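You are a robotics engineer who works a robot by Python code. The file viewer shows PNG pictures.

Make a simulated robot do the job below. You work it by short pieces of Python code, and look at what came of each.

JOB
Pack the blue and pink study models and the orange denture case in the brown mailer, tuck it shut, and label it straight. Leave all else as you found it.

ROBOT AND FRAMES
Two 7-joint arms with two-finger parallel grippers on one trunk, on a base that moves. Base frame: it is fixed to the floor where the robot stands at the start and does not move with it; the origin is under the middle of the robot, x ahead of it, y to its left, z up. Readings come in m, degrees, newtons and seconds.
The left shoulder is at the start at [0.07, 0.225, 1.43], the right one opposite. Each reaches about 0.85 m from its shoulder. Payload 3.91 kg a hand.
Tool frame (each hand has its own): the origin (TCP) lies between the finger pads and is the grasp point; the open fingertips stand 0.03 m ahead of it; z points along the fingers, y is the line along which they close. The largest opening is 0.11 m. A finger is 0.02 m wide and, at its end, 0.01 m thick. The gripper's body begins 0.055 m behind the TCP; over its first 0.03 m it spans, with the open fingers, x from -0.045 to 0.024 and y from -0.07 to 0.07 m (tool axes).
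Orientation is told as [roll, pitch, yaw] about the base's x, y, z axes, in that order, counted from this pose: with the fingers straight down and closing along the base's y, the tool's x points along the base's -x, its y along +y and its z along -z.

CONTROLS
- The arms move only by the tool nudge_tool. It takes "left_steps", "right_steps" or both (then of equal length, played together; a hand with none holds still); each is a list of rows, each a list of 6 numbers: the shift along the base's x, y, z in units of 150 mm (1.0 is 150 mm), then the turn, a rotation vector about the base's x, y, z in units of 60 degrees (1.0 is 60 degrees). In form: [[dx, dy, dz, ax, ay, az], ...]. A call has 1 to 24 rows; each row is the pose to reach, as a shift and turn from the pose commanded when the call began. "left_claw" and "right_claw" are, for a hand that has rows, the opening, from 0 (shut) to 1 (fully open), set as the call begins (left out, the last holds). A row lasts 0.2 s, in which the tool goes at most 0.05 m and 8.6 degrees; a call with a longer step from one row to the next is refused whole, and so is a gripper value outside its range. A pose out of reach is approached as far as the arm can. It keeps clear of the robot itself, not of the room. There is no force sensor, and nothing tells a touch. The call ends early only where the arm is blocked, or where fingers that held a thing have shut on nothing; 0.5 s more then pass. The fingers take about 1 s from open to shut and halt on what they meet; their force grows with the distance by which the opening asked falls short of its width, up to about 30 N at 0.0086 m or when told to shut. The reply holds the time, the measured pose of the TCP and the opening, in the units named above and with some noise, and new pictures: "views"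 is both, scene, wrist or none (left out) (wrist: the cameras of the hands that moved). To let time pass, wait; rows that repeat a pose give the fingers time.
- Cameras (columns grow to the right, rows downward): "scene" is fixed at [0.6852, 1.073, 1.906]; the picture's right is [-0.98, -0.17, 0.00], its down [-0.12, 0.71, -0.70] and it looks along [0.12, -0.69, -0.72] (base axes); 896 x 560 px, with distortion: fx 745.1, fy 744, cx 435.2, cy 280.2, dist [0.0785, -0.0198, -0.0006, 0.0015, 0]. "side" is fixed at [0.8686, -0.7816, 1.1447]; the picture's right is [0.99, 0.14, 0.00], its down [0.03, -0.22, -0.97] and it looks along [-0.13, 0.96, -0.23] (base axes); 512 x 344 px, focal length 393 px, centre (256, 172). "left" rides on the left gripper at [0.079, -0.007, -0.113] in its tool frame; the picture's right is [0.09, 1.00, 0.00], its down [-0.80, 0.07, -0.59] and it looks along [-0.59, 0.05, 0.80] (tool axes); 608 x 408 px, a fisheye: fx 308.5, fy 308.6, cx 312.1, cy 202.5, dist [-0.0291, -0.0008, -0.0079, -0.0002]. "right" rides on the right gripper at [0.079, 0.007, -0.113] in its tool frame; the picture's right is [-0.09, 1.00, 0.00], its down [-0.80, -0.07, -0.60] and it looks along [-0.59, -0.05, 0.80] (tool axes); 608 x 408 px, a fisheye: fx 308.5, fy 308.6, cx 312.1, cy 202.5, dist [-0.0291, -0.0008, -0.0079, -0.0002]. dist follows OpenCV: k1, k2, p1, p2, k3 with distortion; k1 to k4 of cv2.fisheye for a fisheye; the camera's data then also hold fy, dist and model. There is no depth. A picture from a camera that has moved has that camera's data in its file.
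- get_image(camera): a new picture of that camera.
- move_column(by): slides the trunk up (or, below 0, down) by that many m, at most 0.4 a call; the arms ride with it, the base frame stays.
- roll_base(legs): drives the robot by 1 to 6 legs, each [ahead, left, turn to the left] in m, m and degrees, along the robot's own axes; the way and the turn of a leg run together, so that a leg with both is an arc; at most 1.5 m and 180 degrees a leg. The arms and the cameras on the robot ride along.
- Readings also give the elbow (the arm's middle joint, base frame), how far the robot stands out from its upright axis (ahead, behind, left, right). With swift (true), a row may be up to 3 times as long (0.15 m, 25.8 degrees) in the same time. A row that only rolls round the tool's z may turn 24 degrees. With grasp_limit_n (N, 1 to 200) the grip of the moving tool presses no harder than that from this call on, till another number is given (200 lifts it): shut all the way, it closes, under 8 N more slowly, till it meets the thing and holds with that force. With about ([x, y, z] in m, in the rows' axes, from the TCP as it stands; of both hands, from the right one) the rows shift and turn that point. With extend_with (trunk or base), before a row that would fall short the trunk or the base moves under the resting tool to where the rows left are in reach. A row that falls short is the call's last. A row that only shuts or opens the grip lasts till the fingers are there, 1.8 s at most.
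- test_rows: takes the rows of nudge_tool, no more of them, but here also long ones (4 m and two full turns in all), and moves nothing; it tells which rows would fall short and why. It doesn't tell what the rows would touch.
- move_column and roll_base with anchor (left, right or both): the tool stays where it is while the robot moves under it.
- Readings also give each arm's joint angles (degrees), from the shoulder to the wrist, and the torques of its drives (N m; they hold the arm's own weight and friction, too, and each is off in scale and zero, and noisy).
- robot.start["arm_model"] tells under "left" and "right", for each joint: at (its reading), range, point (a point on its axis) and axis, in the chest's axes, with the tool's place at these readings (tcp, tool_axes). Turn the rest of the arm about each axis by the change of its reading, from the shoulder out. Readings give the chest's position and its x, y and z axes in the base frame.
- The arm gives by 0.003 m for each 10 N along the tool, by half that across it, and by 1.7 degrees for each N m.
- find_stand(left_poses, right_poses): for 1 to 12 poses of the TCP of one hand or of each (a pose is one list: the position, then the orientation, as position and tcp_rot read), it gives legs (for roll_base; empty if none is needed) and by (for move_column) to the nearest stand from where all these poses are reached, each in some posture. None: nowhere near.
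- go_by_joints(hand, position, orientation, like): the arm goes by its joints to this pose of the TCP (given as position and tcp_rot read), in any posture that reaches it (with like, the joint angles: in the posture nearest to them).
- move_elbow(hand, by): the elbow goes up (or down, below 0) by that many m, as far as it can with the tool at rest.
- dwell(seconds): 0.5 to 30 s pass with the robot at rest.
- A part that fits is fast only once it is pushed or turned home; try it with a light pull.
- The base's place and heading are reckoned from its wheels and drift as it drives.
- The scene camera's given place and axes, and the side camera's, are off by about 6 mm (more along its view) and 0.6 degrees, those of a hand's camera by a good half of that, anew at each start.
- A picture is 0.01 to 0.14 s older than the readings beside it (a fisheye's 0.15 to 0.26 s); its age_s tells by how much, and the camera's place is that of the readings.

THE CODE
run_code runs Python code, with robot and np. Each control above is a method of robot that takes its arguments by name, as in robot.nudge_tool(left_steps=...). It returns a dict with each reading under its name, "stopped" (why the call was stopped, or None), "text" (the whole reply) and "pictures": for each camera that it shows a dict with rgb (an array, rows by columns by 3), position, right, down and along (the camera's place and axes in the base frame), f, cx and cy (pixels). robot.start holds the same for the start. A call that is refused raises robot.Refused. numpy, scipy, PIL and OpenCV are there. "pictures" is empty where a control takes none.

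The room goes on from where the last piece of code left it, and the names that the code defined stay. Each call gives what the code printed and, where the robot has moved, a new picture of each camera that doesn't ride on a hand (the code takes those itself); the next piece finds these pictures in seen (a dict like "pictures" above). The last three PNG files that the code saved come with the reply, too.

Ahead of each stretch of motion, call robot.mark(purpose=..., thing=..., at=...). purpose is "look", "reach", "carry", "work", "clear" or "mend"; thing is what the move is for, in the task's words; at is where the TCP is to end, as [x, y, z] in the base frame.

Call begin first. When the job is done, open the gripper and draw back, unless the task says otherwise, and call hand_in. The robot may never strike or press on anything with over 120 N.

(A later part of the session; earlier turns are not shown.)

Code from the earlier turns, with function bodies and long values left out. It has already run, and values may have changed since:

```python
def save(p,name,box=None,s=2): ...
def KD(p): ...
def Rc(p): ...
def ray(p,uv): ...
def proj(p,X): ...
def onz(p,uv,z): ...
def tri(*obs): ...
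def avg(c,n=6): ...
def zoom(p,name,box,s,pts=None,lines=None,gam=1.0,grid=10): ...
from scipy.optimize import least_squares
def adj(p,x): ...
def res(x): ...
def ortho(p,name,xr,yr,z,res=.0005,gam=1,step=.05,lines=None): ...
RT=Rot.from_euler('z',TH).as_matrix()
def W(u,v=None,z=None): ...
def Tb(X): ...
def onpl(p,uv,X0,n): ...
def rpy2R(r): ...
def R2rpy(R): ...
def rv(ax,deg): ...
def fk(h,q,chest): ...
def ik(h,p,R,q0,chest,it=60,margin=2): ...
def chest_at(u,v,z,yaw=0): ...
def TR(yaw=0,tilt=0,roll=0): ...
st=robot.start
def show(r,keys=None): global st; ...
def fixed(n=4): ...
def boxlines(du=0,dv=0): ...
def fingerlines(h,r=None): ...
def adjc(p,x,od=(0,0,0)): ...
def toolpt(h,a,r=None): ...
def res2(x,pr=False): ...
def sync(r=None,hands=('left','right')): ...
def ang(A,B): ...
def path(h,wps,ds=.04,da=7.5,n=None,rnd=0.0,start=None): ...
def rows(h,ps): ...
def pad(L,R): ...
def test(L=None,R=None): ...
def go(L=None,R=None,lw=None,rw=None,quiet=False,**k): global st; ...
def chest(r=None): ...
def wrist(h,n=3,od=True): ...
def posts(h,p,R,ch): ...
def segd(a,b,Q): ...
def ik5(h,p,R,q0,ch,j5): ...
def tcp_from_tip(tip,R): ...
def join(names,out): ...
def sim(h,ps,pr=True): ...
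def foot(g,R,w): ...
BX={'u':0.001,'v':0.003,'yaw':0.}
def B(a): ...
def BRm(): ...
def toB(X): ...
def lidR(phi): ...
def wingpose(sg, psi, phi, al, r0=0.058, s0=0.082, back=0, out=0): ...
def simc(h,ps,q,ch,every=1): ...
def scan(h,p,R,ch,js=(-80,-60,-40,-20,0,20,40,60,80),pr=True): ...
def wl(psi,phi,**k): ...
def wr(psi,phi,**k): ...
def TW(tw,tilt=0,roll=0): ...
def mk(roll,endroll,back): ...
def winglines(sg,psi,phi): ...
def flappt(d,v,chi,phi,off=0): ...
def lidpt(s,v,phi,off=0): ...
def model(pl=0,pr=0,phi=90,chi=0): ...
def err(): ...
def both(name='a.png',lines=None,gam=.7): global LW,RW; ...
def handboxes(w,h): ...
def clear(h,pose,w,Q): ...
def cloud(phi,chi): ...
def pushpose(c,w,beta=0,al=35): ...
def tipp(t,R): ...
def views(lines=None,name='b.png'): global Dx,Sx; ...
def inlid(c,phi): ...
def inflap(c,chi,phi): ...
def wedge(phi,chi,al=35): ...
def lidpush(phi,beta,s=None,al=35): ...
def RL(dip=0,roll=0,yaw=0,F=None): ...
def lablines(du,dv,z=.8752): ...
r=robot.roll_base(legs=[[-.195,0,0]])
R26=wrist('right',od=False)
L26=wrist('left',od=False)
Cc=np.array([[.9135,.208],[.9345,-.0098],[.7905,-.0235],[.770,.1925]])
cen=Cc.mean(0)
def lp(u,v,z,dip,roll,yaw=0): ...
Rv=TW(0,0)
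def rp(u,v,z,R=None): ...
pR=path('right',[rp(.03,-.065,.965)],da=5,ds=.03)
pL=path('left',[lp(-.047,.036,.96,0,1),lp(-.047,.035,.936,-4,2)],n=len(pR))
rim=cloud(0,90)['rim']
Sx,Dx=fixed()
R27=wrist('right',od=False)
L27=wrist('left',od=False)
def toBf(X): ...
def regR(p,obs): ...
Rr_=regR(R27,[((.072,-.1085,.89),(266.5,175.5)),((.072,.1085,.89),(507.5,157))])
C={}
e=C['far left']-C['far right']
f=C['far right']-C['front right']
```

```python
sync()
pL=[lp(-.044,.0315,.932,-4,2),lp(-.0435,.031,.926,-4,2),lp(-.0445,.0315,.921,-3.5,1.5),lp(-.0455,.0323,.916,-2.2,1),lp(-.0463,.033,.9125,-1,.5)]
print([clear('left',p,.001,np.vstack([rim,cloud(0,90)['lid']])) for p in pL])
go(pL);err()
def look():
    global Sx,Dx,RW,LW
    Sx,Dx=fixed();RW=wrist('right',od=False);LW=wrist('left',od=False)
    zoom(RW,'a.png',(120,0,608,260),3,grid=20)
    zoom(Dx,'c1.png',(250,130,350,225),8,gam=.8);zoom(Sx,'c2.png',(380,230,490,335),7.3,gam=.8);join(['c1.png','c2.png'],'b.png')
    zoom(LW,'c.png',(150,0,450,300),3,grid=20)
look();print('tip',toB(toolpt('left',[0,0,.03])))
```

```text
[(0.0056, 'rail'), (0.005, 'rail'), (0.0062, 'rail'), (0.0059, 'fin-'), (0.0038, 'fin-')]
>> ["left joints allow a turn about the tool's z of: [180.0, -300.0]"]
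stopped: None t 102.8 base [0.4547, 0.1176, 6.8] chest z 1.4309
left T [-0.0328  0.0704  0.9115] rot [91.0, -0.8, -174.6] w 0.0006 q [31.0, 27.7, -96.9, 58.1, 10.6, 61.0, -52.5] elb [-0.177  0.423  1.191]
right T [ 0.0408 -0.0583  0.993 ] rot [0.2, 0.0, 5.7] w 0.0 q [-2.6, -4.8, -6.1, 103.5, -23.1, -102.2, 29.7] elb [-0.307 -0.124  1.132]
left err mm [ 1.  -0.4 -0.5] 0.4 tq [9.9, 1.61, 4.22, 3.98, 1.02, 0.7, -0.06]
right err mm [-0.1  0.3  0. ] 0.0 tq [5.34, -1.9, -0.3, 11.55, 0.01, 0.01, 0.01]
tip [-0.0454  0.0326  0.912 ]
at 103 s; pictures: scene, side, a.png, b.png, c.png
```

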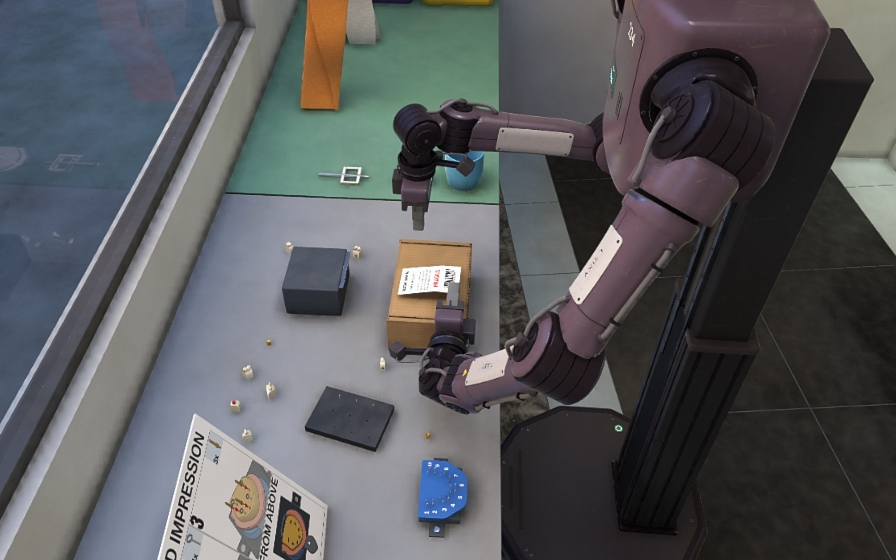

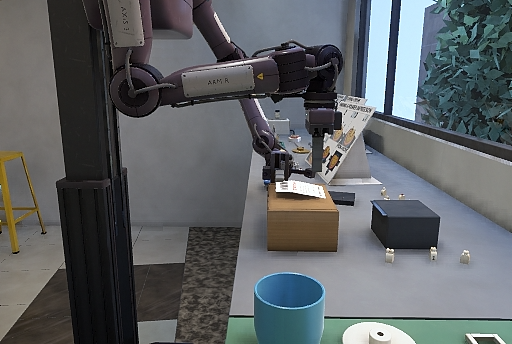

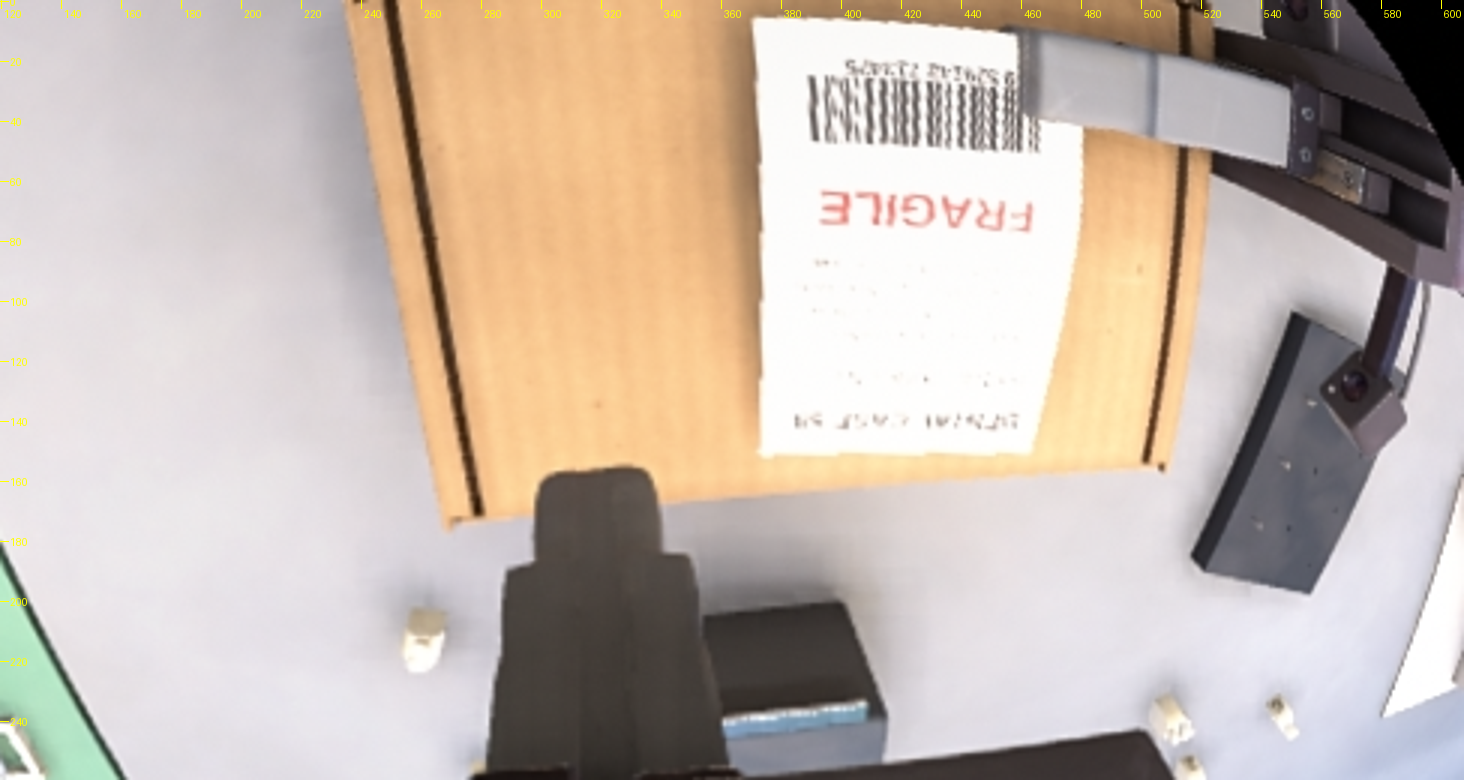

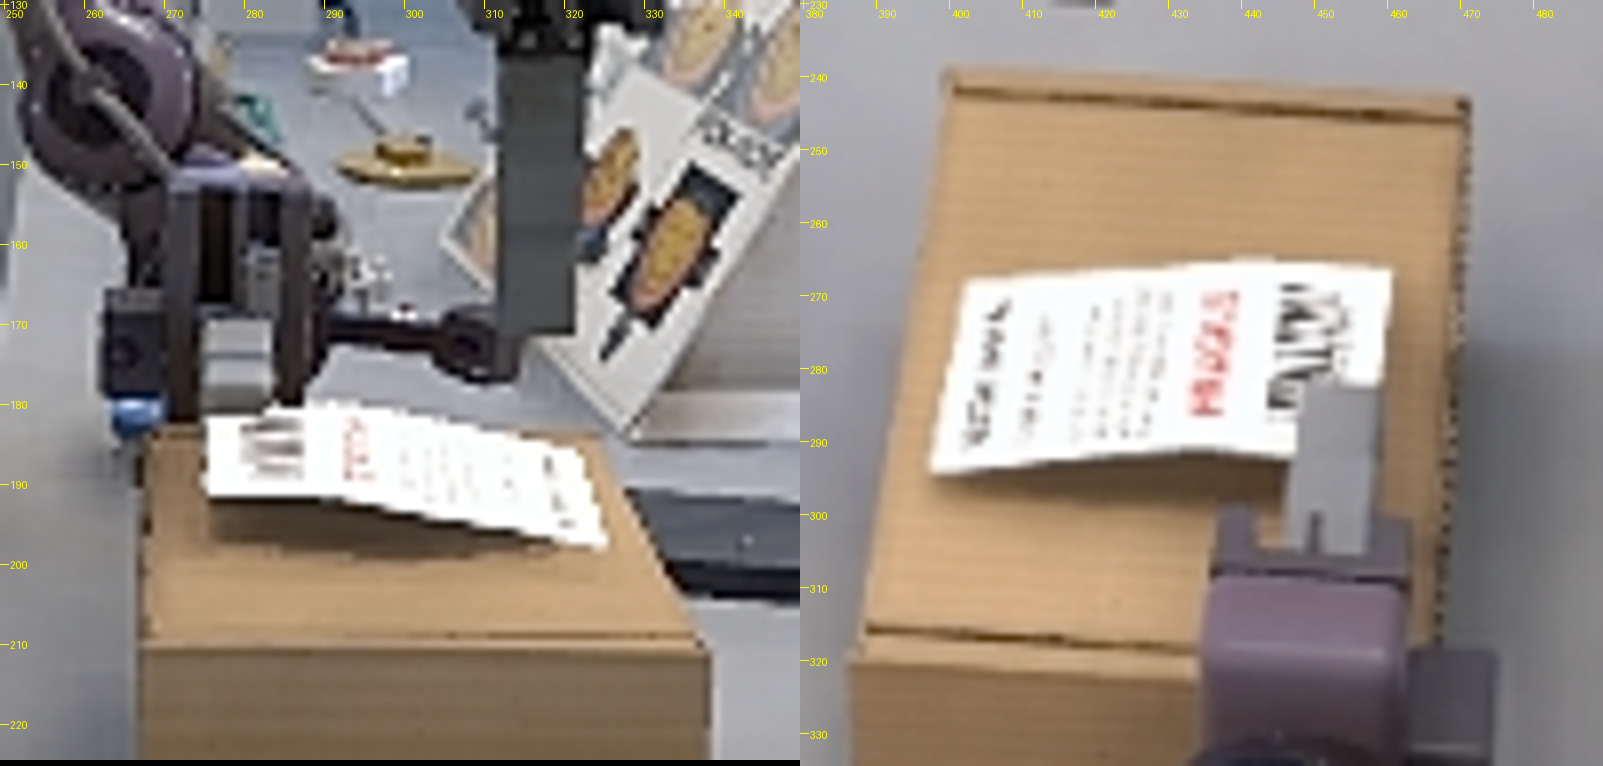

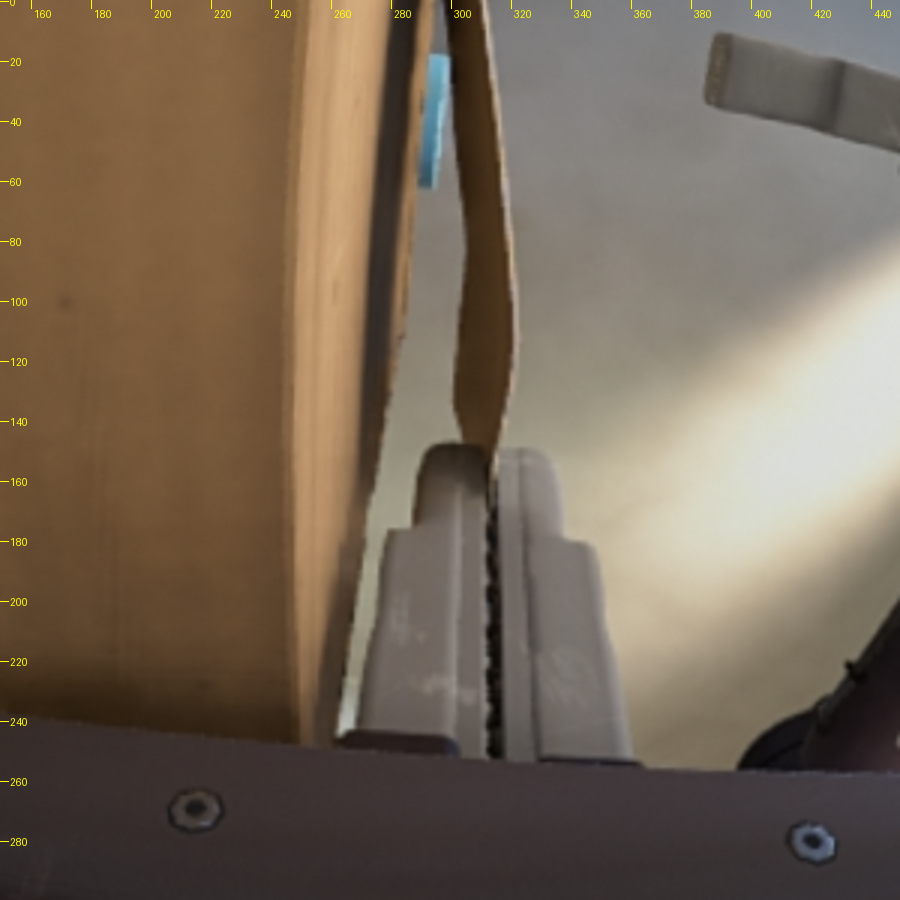

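```python
Rr_=regR(RW,[((.072,-.1085,.89),(268.5,175.5)),((.072,.1085,.89),(509,157))])
for n,o in [('front right',[(Sx,(460.5,266.3)),(Dx,(275.3,191.3)),(Rr_,(370.3,5))]),('far right',[(Sx,(402.2,268)),(Dx,(325.3,197.8)),(Rr_,(373,151.5))]),('far left',[(Sx,(397.2,294.4)),(Dx,(322,185.7)),(Rr_,(463,150.7))])]:
    X,e=tri(*o);C[n]=toBf(X);print(n,C[n],e,toBf(tri(*o[:2])[0]))
e=C['far left']-C['far right'];print('far edge yaw',np.degrees(np.arctan2(-e[0],e[1])),'tilt',np.degrees(np.arctan2(e[2],e[1])))
f=C['far right']-C['front right'];print('right edge yaw',np.degrees(np.arctan2(f[1],f[0])))
```

```text
reg [-0.0038 -0.0089 -0.0007  0.0006  0.0001 -0.0026] [-0.2 -1.  -0.1  1.2]
front right [-0.054  -0.0252  0.9058] [0.0006, 0.0001, 0.0006] [-0.0543 -0.025   0.9059]
far right [ 0.0579 -0.0245  0.8923] [0.0004, 0.0004, 0.0004] [ 0.0578 -0.0251  0.8921]
far left [0.0589 0.0513 0.899 ] [0.0003, 0.0011, 0.0009] [0.0593 0.0519 0.8994]
far edge yaw -0.8241423889331922 tilt 5.009528486496427
right edge yaw 0.3743225306089774
at 103 s; pictures: none, as the robot has not moved
```

```python
sync(hands=('right',));tq0=np.array(st['right_joint torques'])
pR=path('right',[rp(.046,.0135,.925)],ds=.035)+[rp(.046,.0135,z) for z in (.907,.898,.893,.8903)]
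robot.mark(purpose='work',thing='label',at=list(map(float,pR[-1][0])))
if test(R=pR): go(R=pR);err()
print('R tip',toB(toolpt('right',[0,0,.03])));look()
```

```text
TEST 7 every row is in reach
>> ["right joints allow a turn about the tool's z of: [160.0, -350.0]"]
stopped: None t 104.6 base [0.4547, 0.1176, 6.8] chest z 1.4309
left T [-0.0328  0.0707  0.9114] rot [91.0, -0.8, -174.6] w 0.0007 q [30.9, 27.7, -96.9, 58.2, 10.6, 60.9, -52.5] elb [-0.18   0.422  1.191]
right T [0.0583 0.0191 0.9227] rot [-0.2, 0.0, 5.7] w 0.0 q [5.4, -1.8, -21.1, 84.2, -17.8, -89.8, 40.2] elb [-0.267 -0.134  1.135]
left err mm [ 1.1 -0.1 -0.6] 0.4 tq [10.02, 0.67, 4.51, 4.06, 0.88, 1.01, -0.05]
right err mm [ 0.8 -0.5  2.4] 0.2 tq [6.01, -2.86, 0.71, 11.12, 0.02, 0.04, -0.05]
R tip [0.0468 0.0129 0.8927]
at 105 s; pictures: scene, side, a.png, b.png, c.png
```

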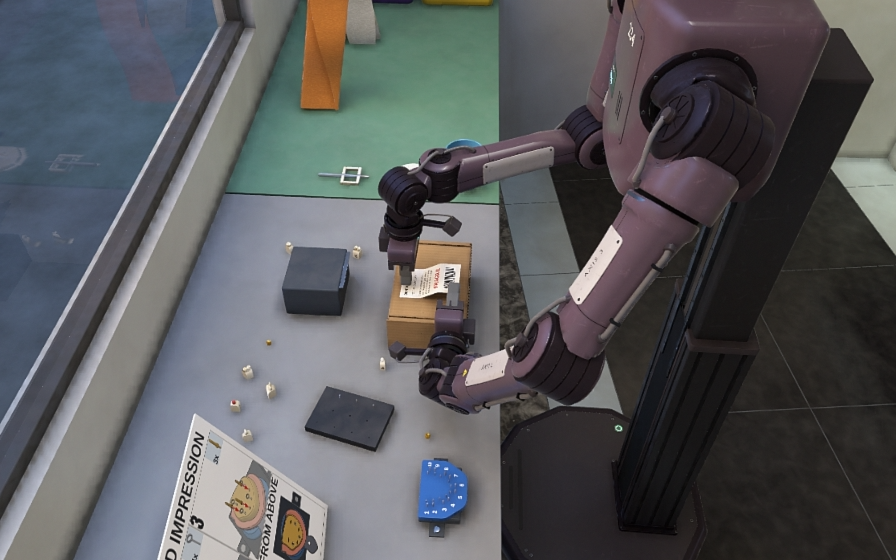

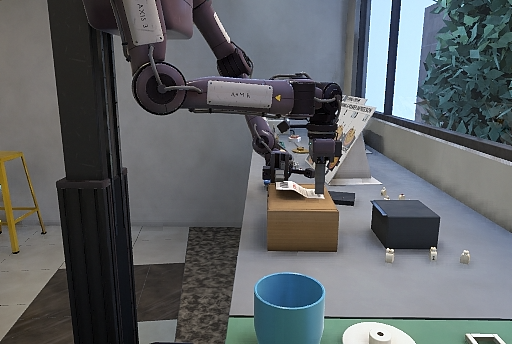

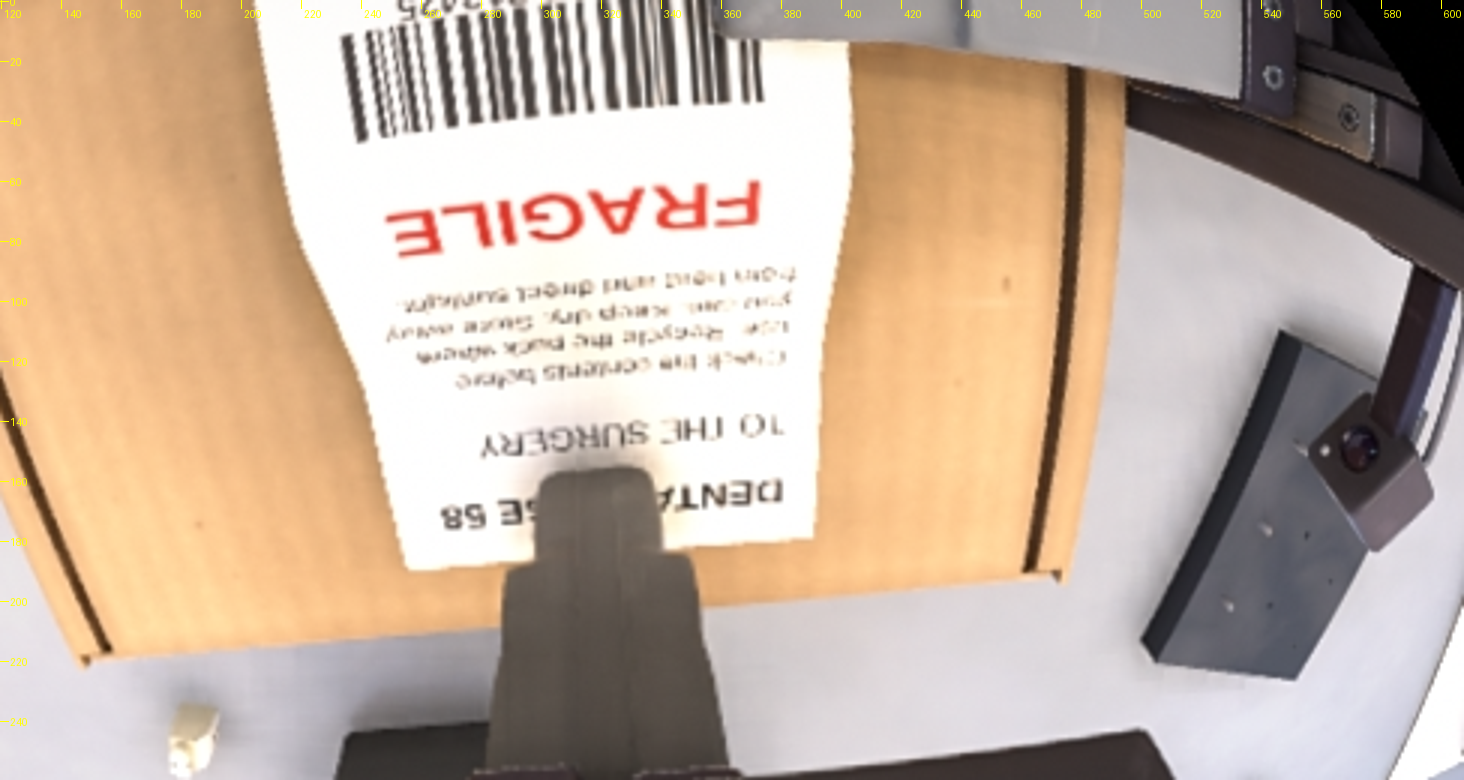

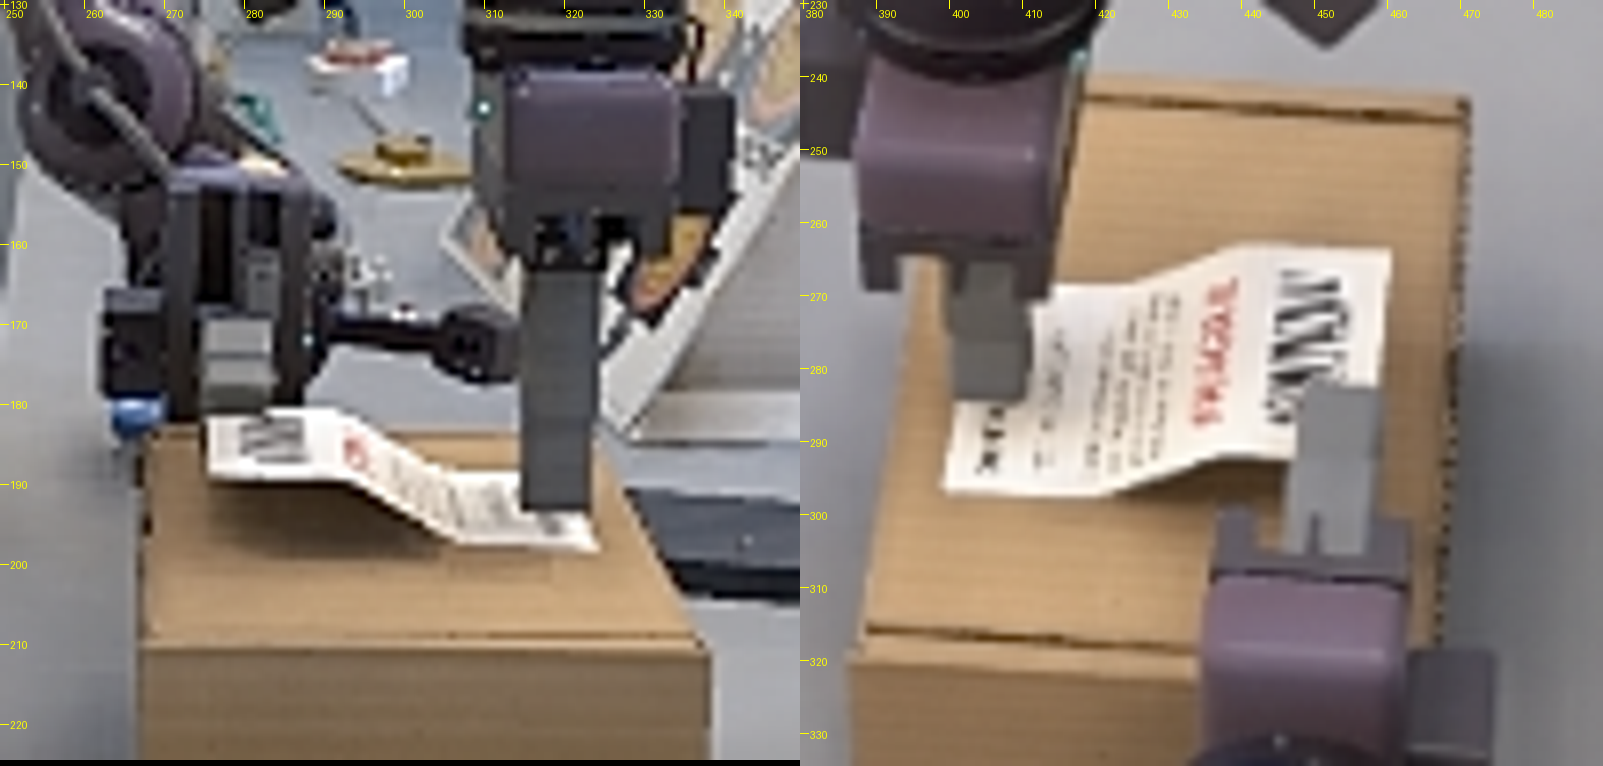

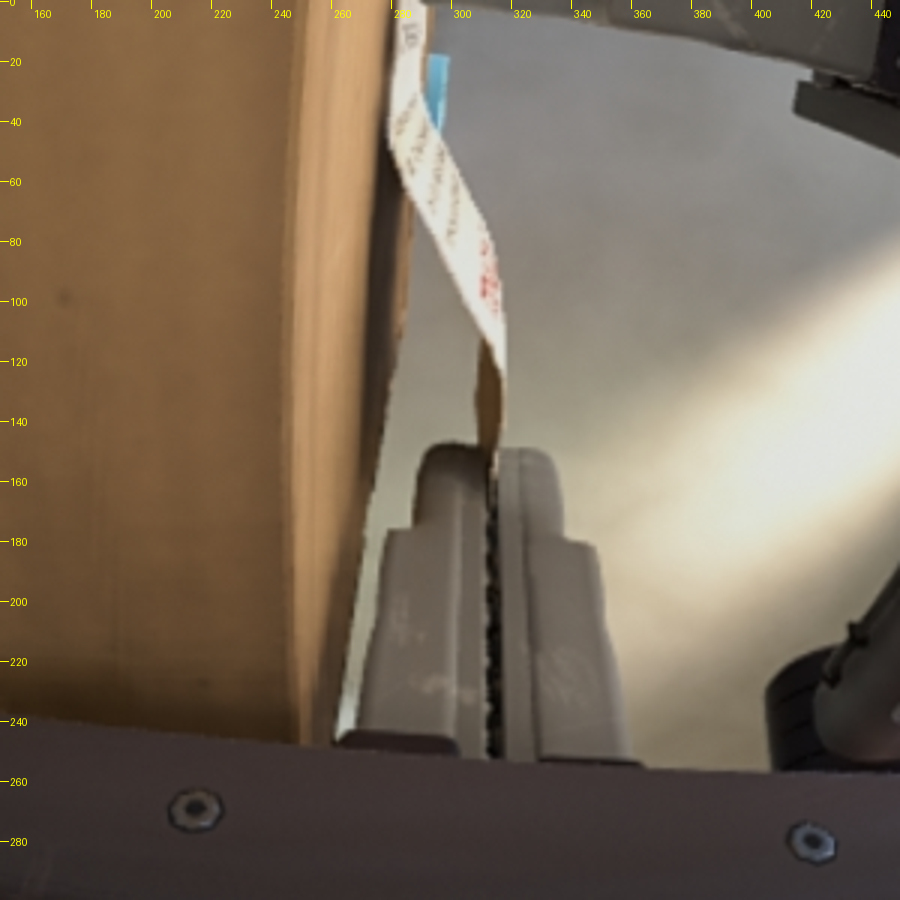

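```python
go(R=[rp(.046,.0135,.8883)],quiet=True);err();print('R tip',toB(toolpt('right',[0,0,.03])))
awayL=lp(-.06,.17,.97,12,0)
robot.mark(purpose='clear',thing='label',at=list(map(float,awayL[0])))
go([lp(-.0463,.033,.9135,0,0)]*2,lw=.008,quiet=True);print(st['left_gripper_width'])
if st['left_gripper_width']<.004: robot.dwell(seconds=.5)
pL=[lp(-.0463,v,.914,d,0) for v,d in ((.043,1),(.06,2),(.085,4))]
pL+=path('left',[awayL],start=pL[-1])
if test(pL): go(pL);err()
print('R tip',toB(toolpt('right',[0,0,.03])));look()
```

```text
>> ["right joints allow a turn about the tool's z of: [160.0, -350.0]"]
left err mm [ 1.3 -0.2 -0.7] 0.3 tq [9.61, 1.07, 4.53, 4.35, 0.82, 1.2, -0.03]
right err mm [ 0.8 -1.9  3.4] 0.2 tq [5.87, -2.6, 0.53, 9.77, 0.18, 0.21, 0.0]
R tip [0.0468 0.0115 0.8917]
>> ["left joints allow a turn about the tool's z of: [180.0, -300.0]"]
0.0088
TEST 6 every row is in reach
>> ["left joints allow a turn about the tool's z of: [140.0, -280.0]"]
stopped: None t 107.9 base [0.4547, 0.1176, 6.8] chest z 1.4303
left T [-0.0437  0.2066  0.9755] rot [78.0, -0.2, -174.3] w 0.0073 q [45.8, 57.9, -106.8, 87.8, 2.1, 51.7, -56.0] elb [-0.198  0.546  1.304]
right T [0.0584 0.0178 0.9217] rot [-0.2, 0.0, 5.7] w 0.0 q [5.4, -1.8, -21.0, 84.0, -17.8, -89.6, 40.1] elb [-0.269 -0.131  1.136]
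left err mm [ 1.3 -0.8 -0.7] 0.2 tq [9.22, 4.72, 5.85, 2.82, 1.08, 0.88, -0.01]
right err mm [ 0.8 -1.8  3.4] 0.2 tq [5.92, -2.92, 0.79, 10.37, 0.06, 0.11, -0.01]
R tip [0.0469 0.0116 0.8917]
at 108 s; pictures: scene, side, a.png, b.png, c.png
```

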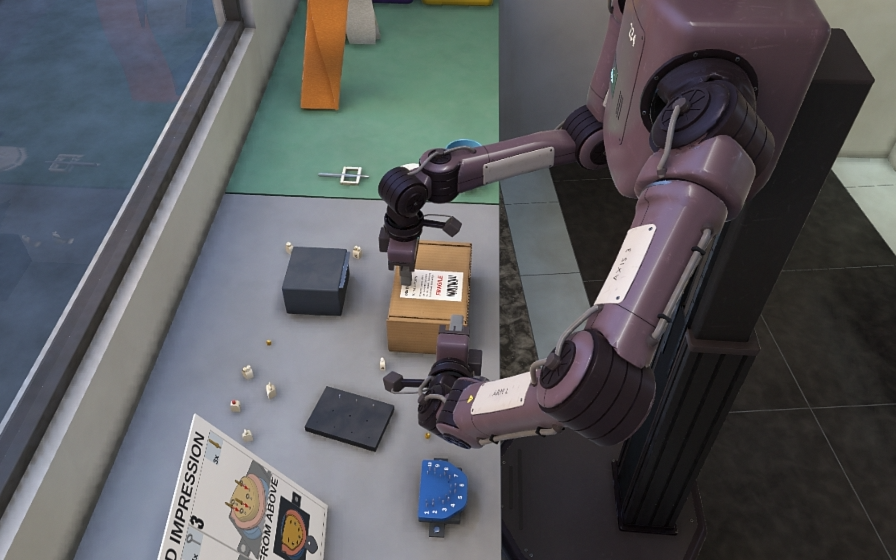

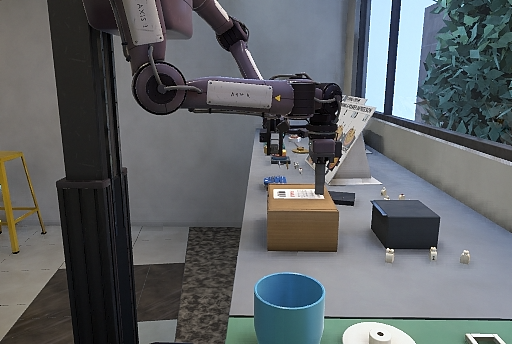

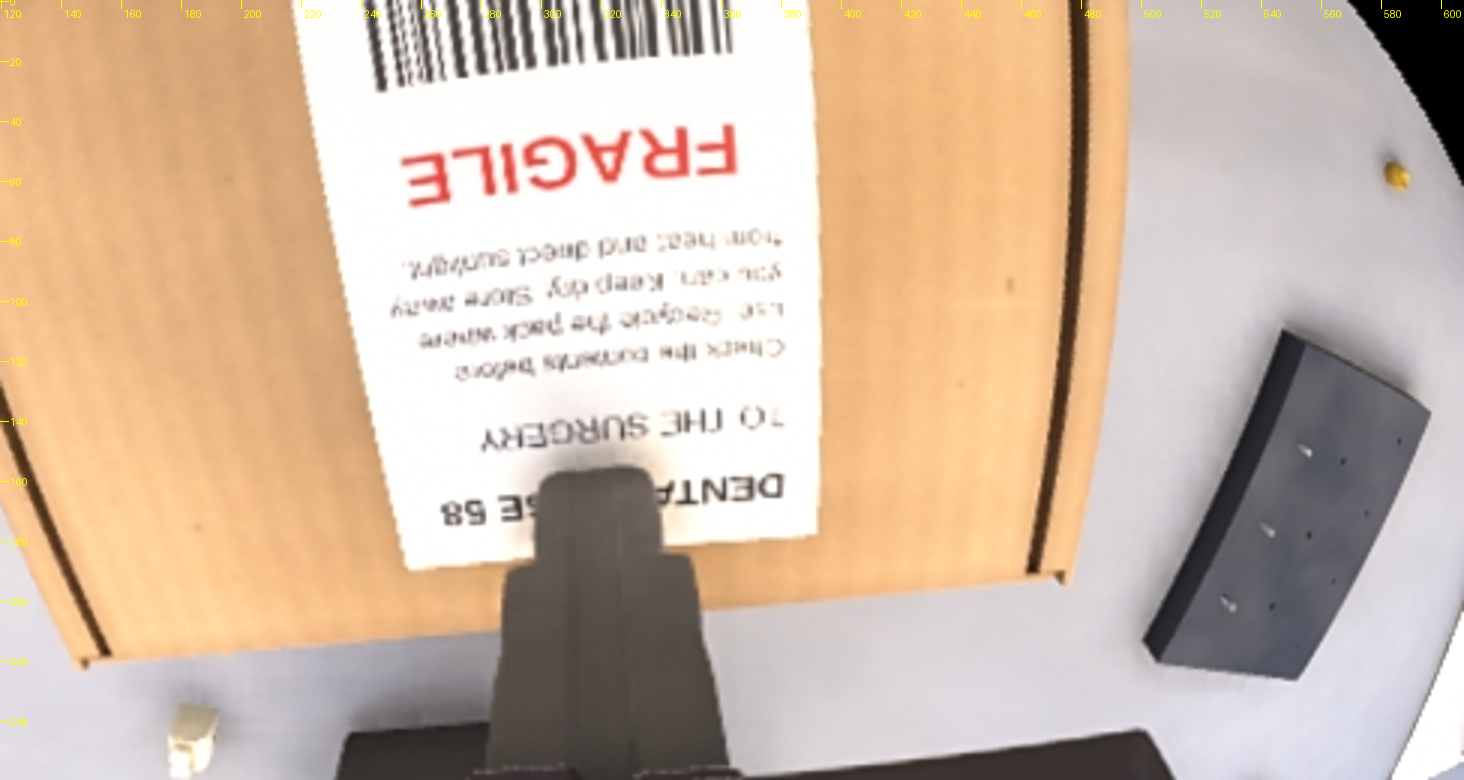

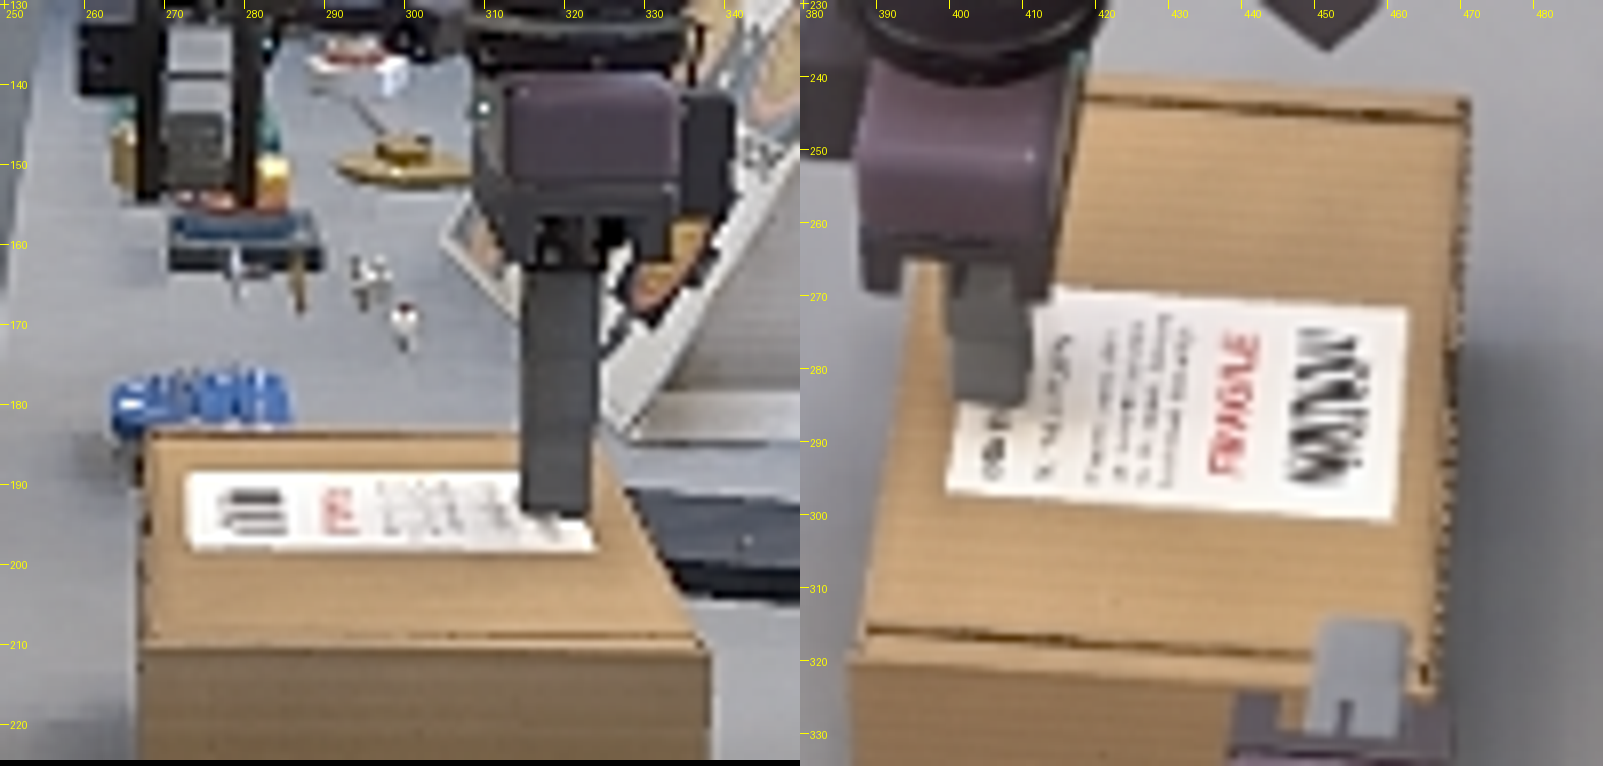

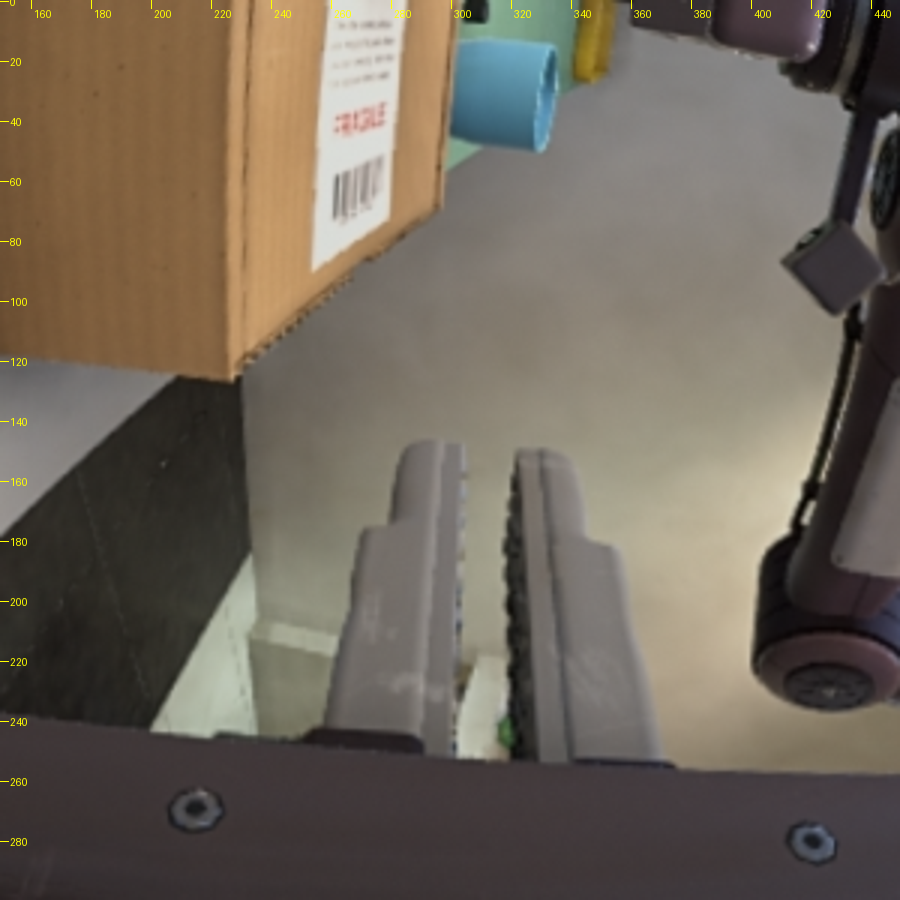

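```python
robot.mark(purpose='work',thing='label',at=list(map(float,rp(-.043,.0145,.887)[0])))
VL=.0145
seq=[([(.045,.897),(.038,.900),(.033,.897),(.033,.892),(.033,.8882),(.033,.8877)]),
     ([(.031,.897),(.008,.900),(-.003,.896),(-.003,.891),(-.003,.8875),(-.003,.887)]),
     ([(-.005,.896),(-.03,.899),(-.043,.895),(-.043,.890),(-.043,.8868),(-.043,.8863)])]
for i,s in enumerate(seq):
    ok=go(R=[rp(u,VL,z) for u,z in s],rw=.036 if i==0 else None,quiet=True)
    print('R tip',toB(toolpt('right',[0,0,.03])),st['right_gripper_width'],st['right_joint torques'])
    if not ok: break
look()
```

```text
>> ["right joints allow a turn about the tool's z of: [170.0, -350.0]"]
R tip [0.0353 0.015  0.8908] 0.0355 [4.83, -2.5, 0.03, 10.26, 0.02, -0.07, 0.0]
>> ["right joints allow a turn about the tool's z of: [200.0, -280.0]"]
R tip [-0.0024  0.0144  0.8903] 0.0364 [3.67, -1.85, 0.55, 10.07, -0.08, -0.27, -0.05]
>> ["right joints allow a turn about the tool's z of: [210.0, -270.0]"]
R tip [-0.0419  0.0148  0.8891] 0.0359 [3.28, -2.72, 0.63, 11.65, -0.04, -0.07, -0.05]
at 112 s; pictures: scene, side, a.png, b.png, c.png
```

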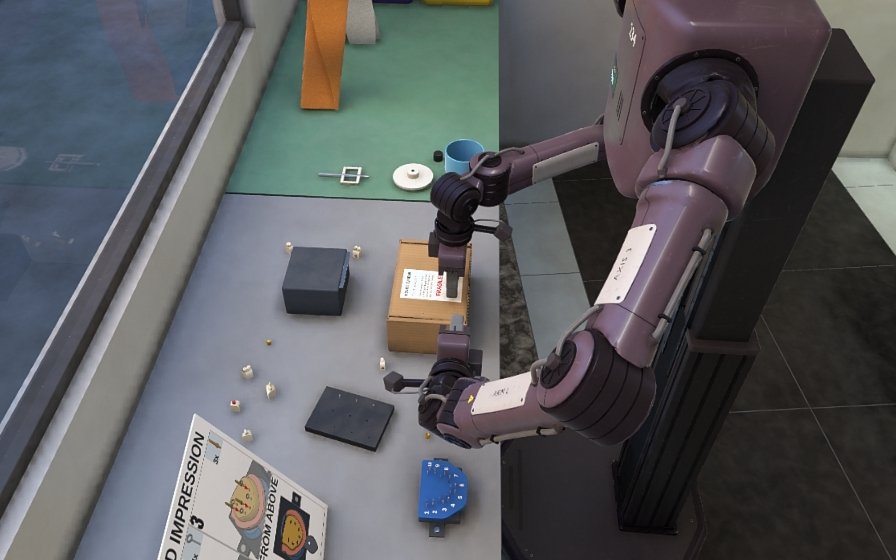

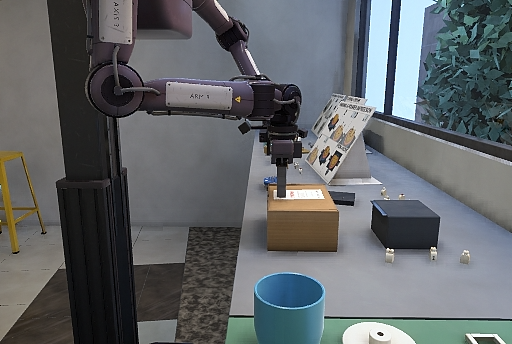

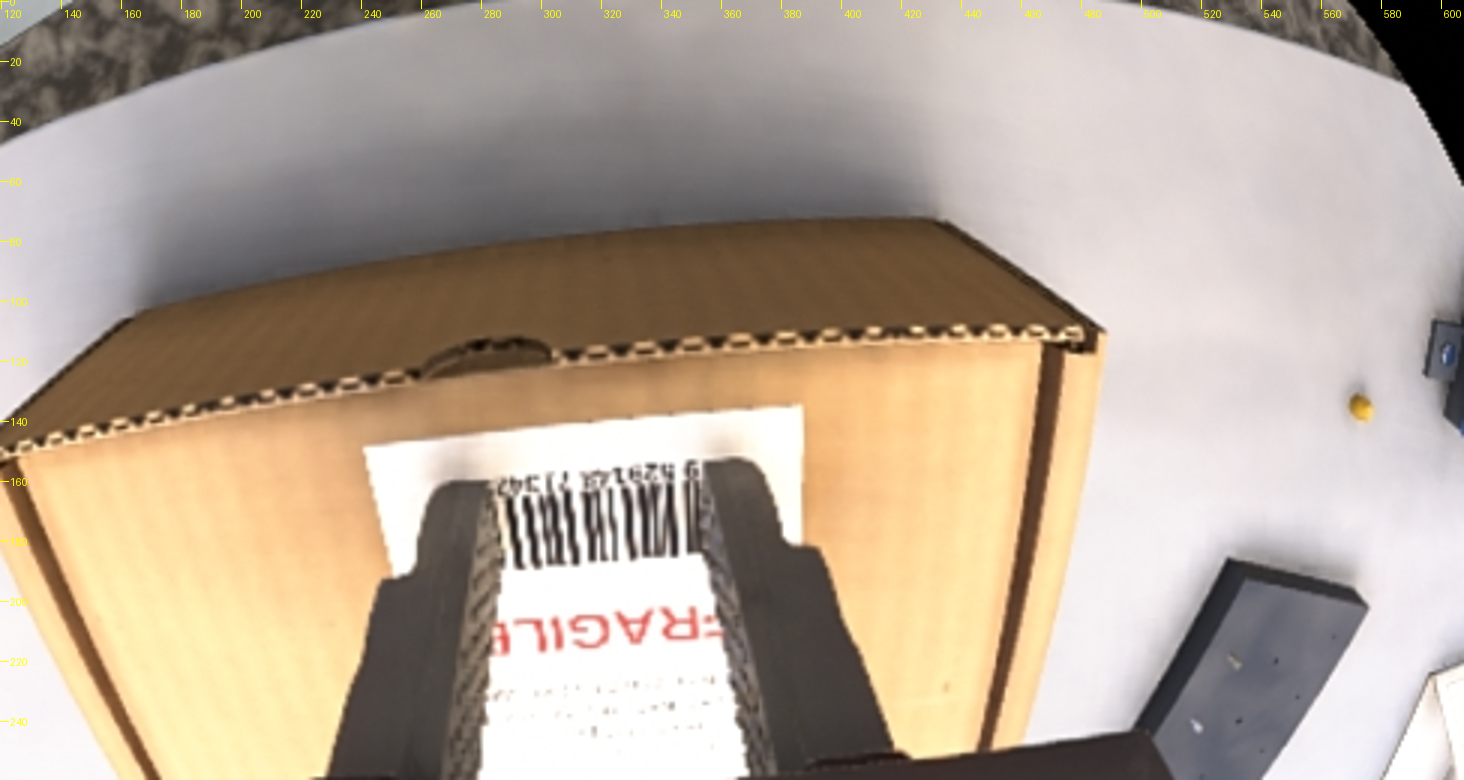

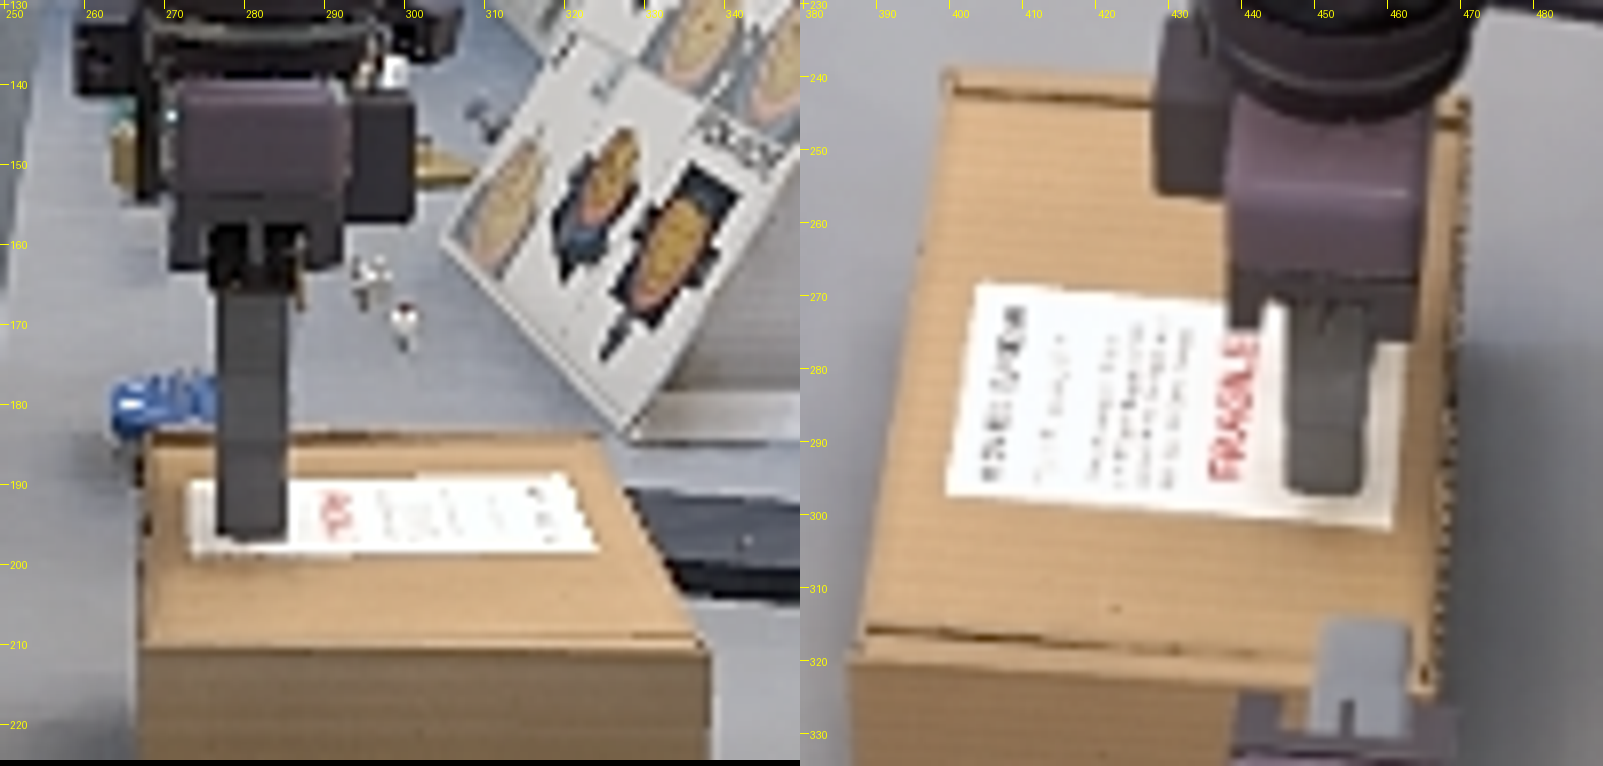

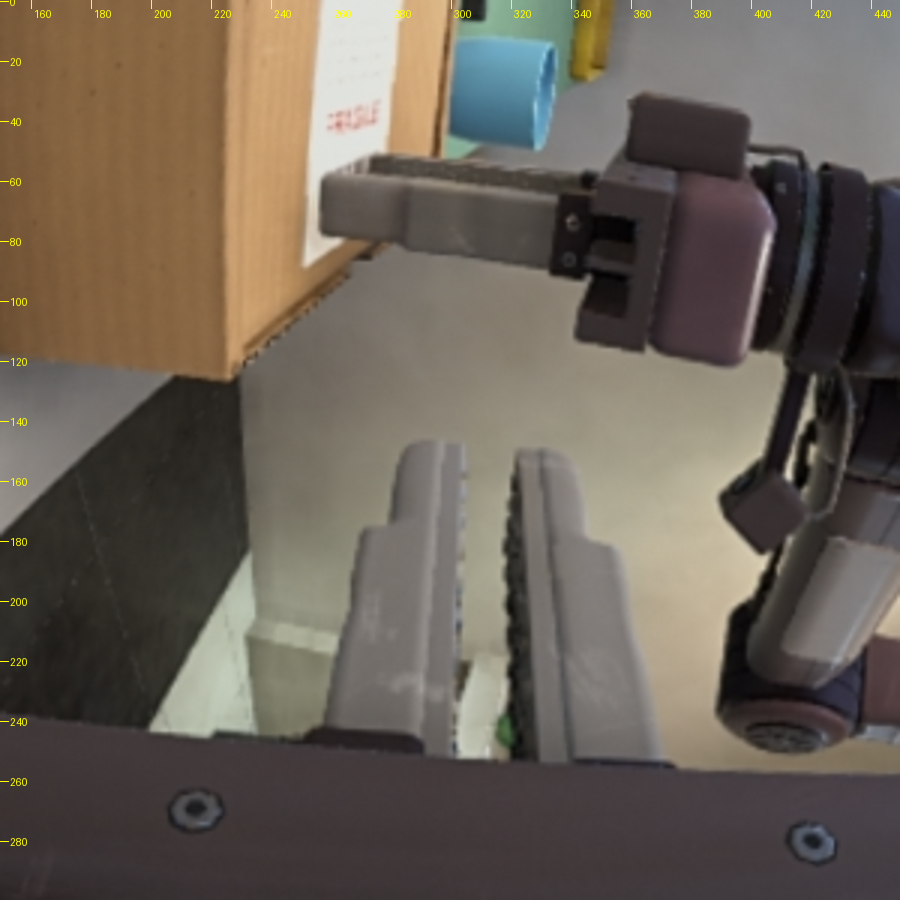

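```python
go(R=[rp(-.043,VL,.884)],quiet=True)
print('R tip',toB(toolpt('right',[0,0,.03])),st['right_joint torques'])
Lp=wrist('left',od=False)
zoom(LW,'c1.png',(200,30,320,140),6,grid=10);zoom(Lp,'c2.png',(200,30,320,140),6,grid=10);join(['c1.png','c2.png'],'a.png')
```

```text
>> ["right joints allow a turn about the tool's z of: [210.0, -280.0]"]
R tip [-0.041   0.0133  0.8876] [3.68, -1.82, 0.31, 9.64, 0.15, 0.12, 0.01]
at 113 s; pictures: scene, side, a.png
```

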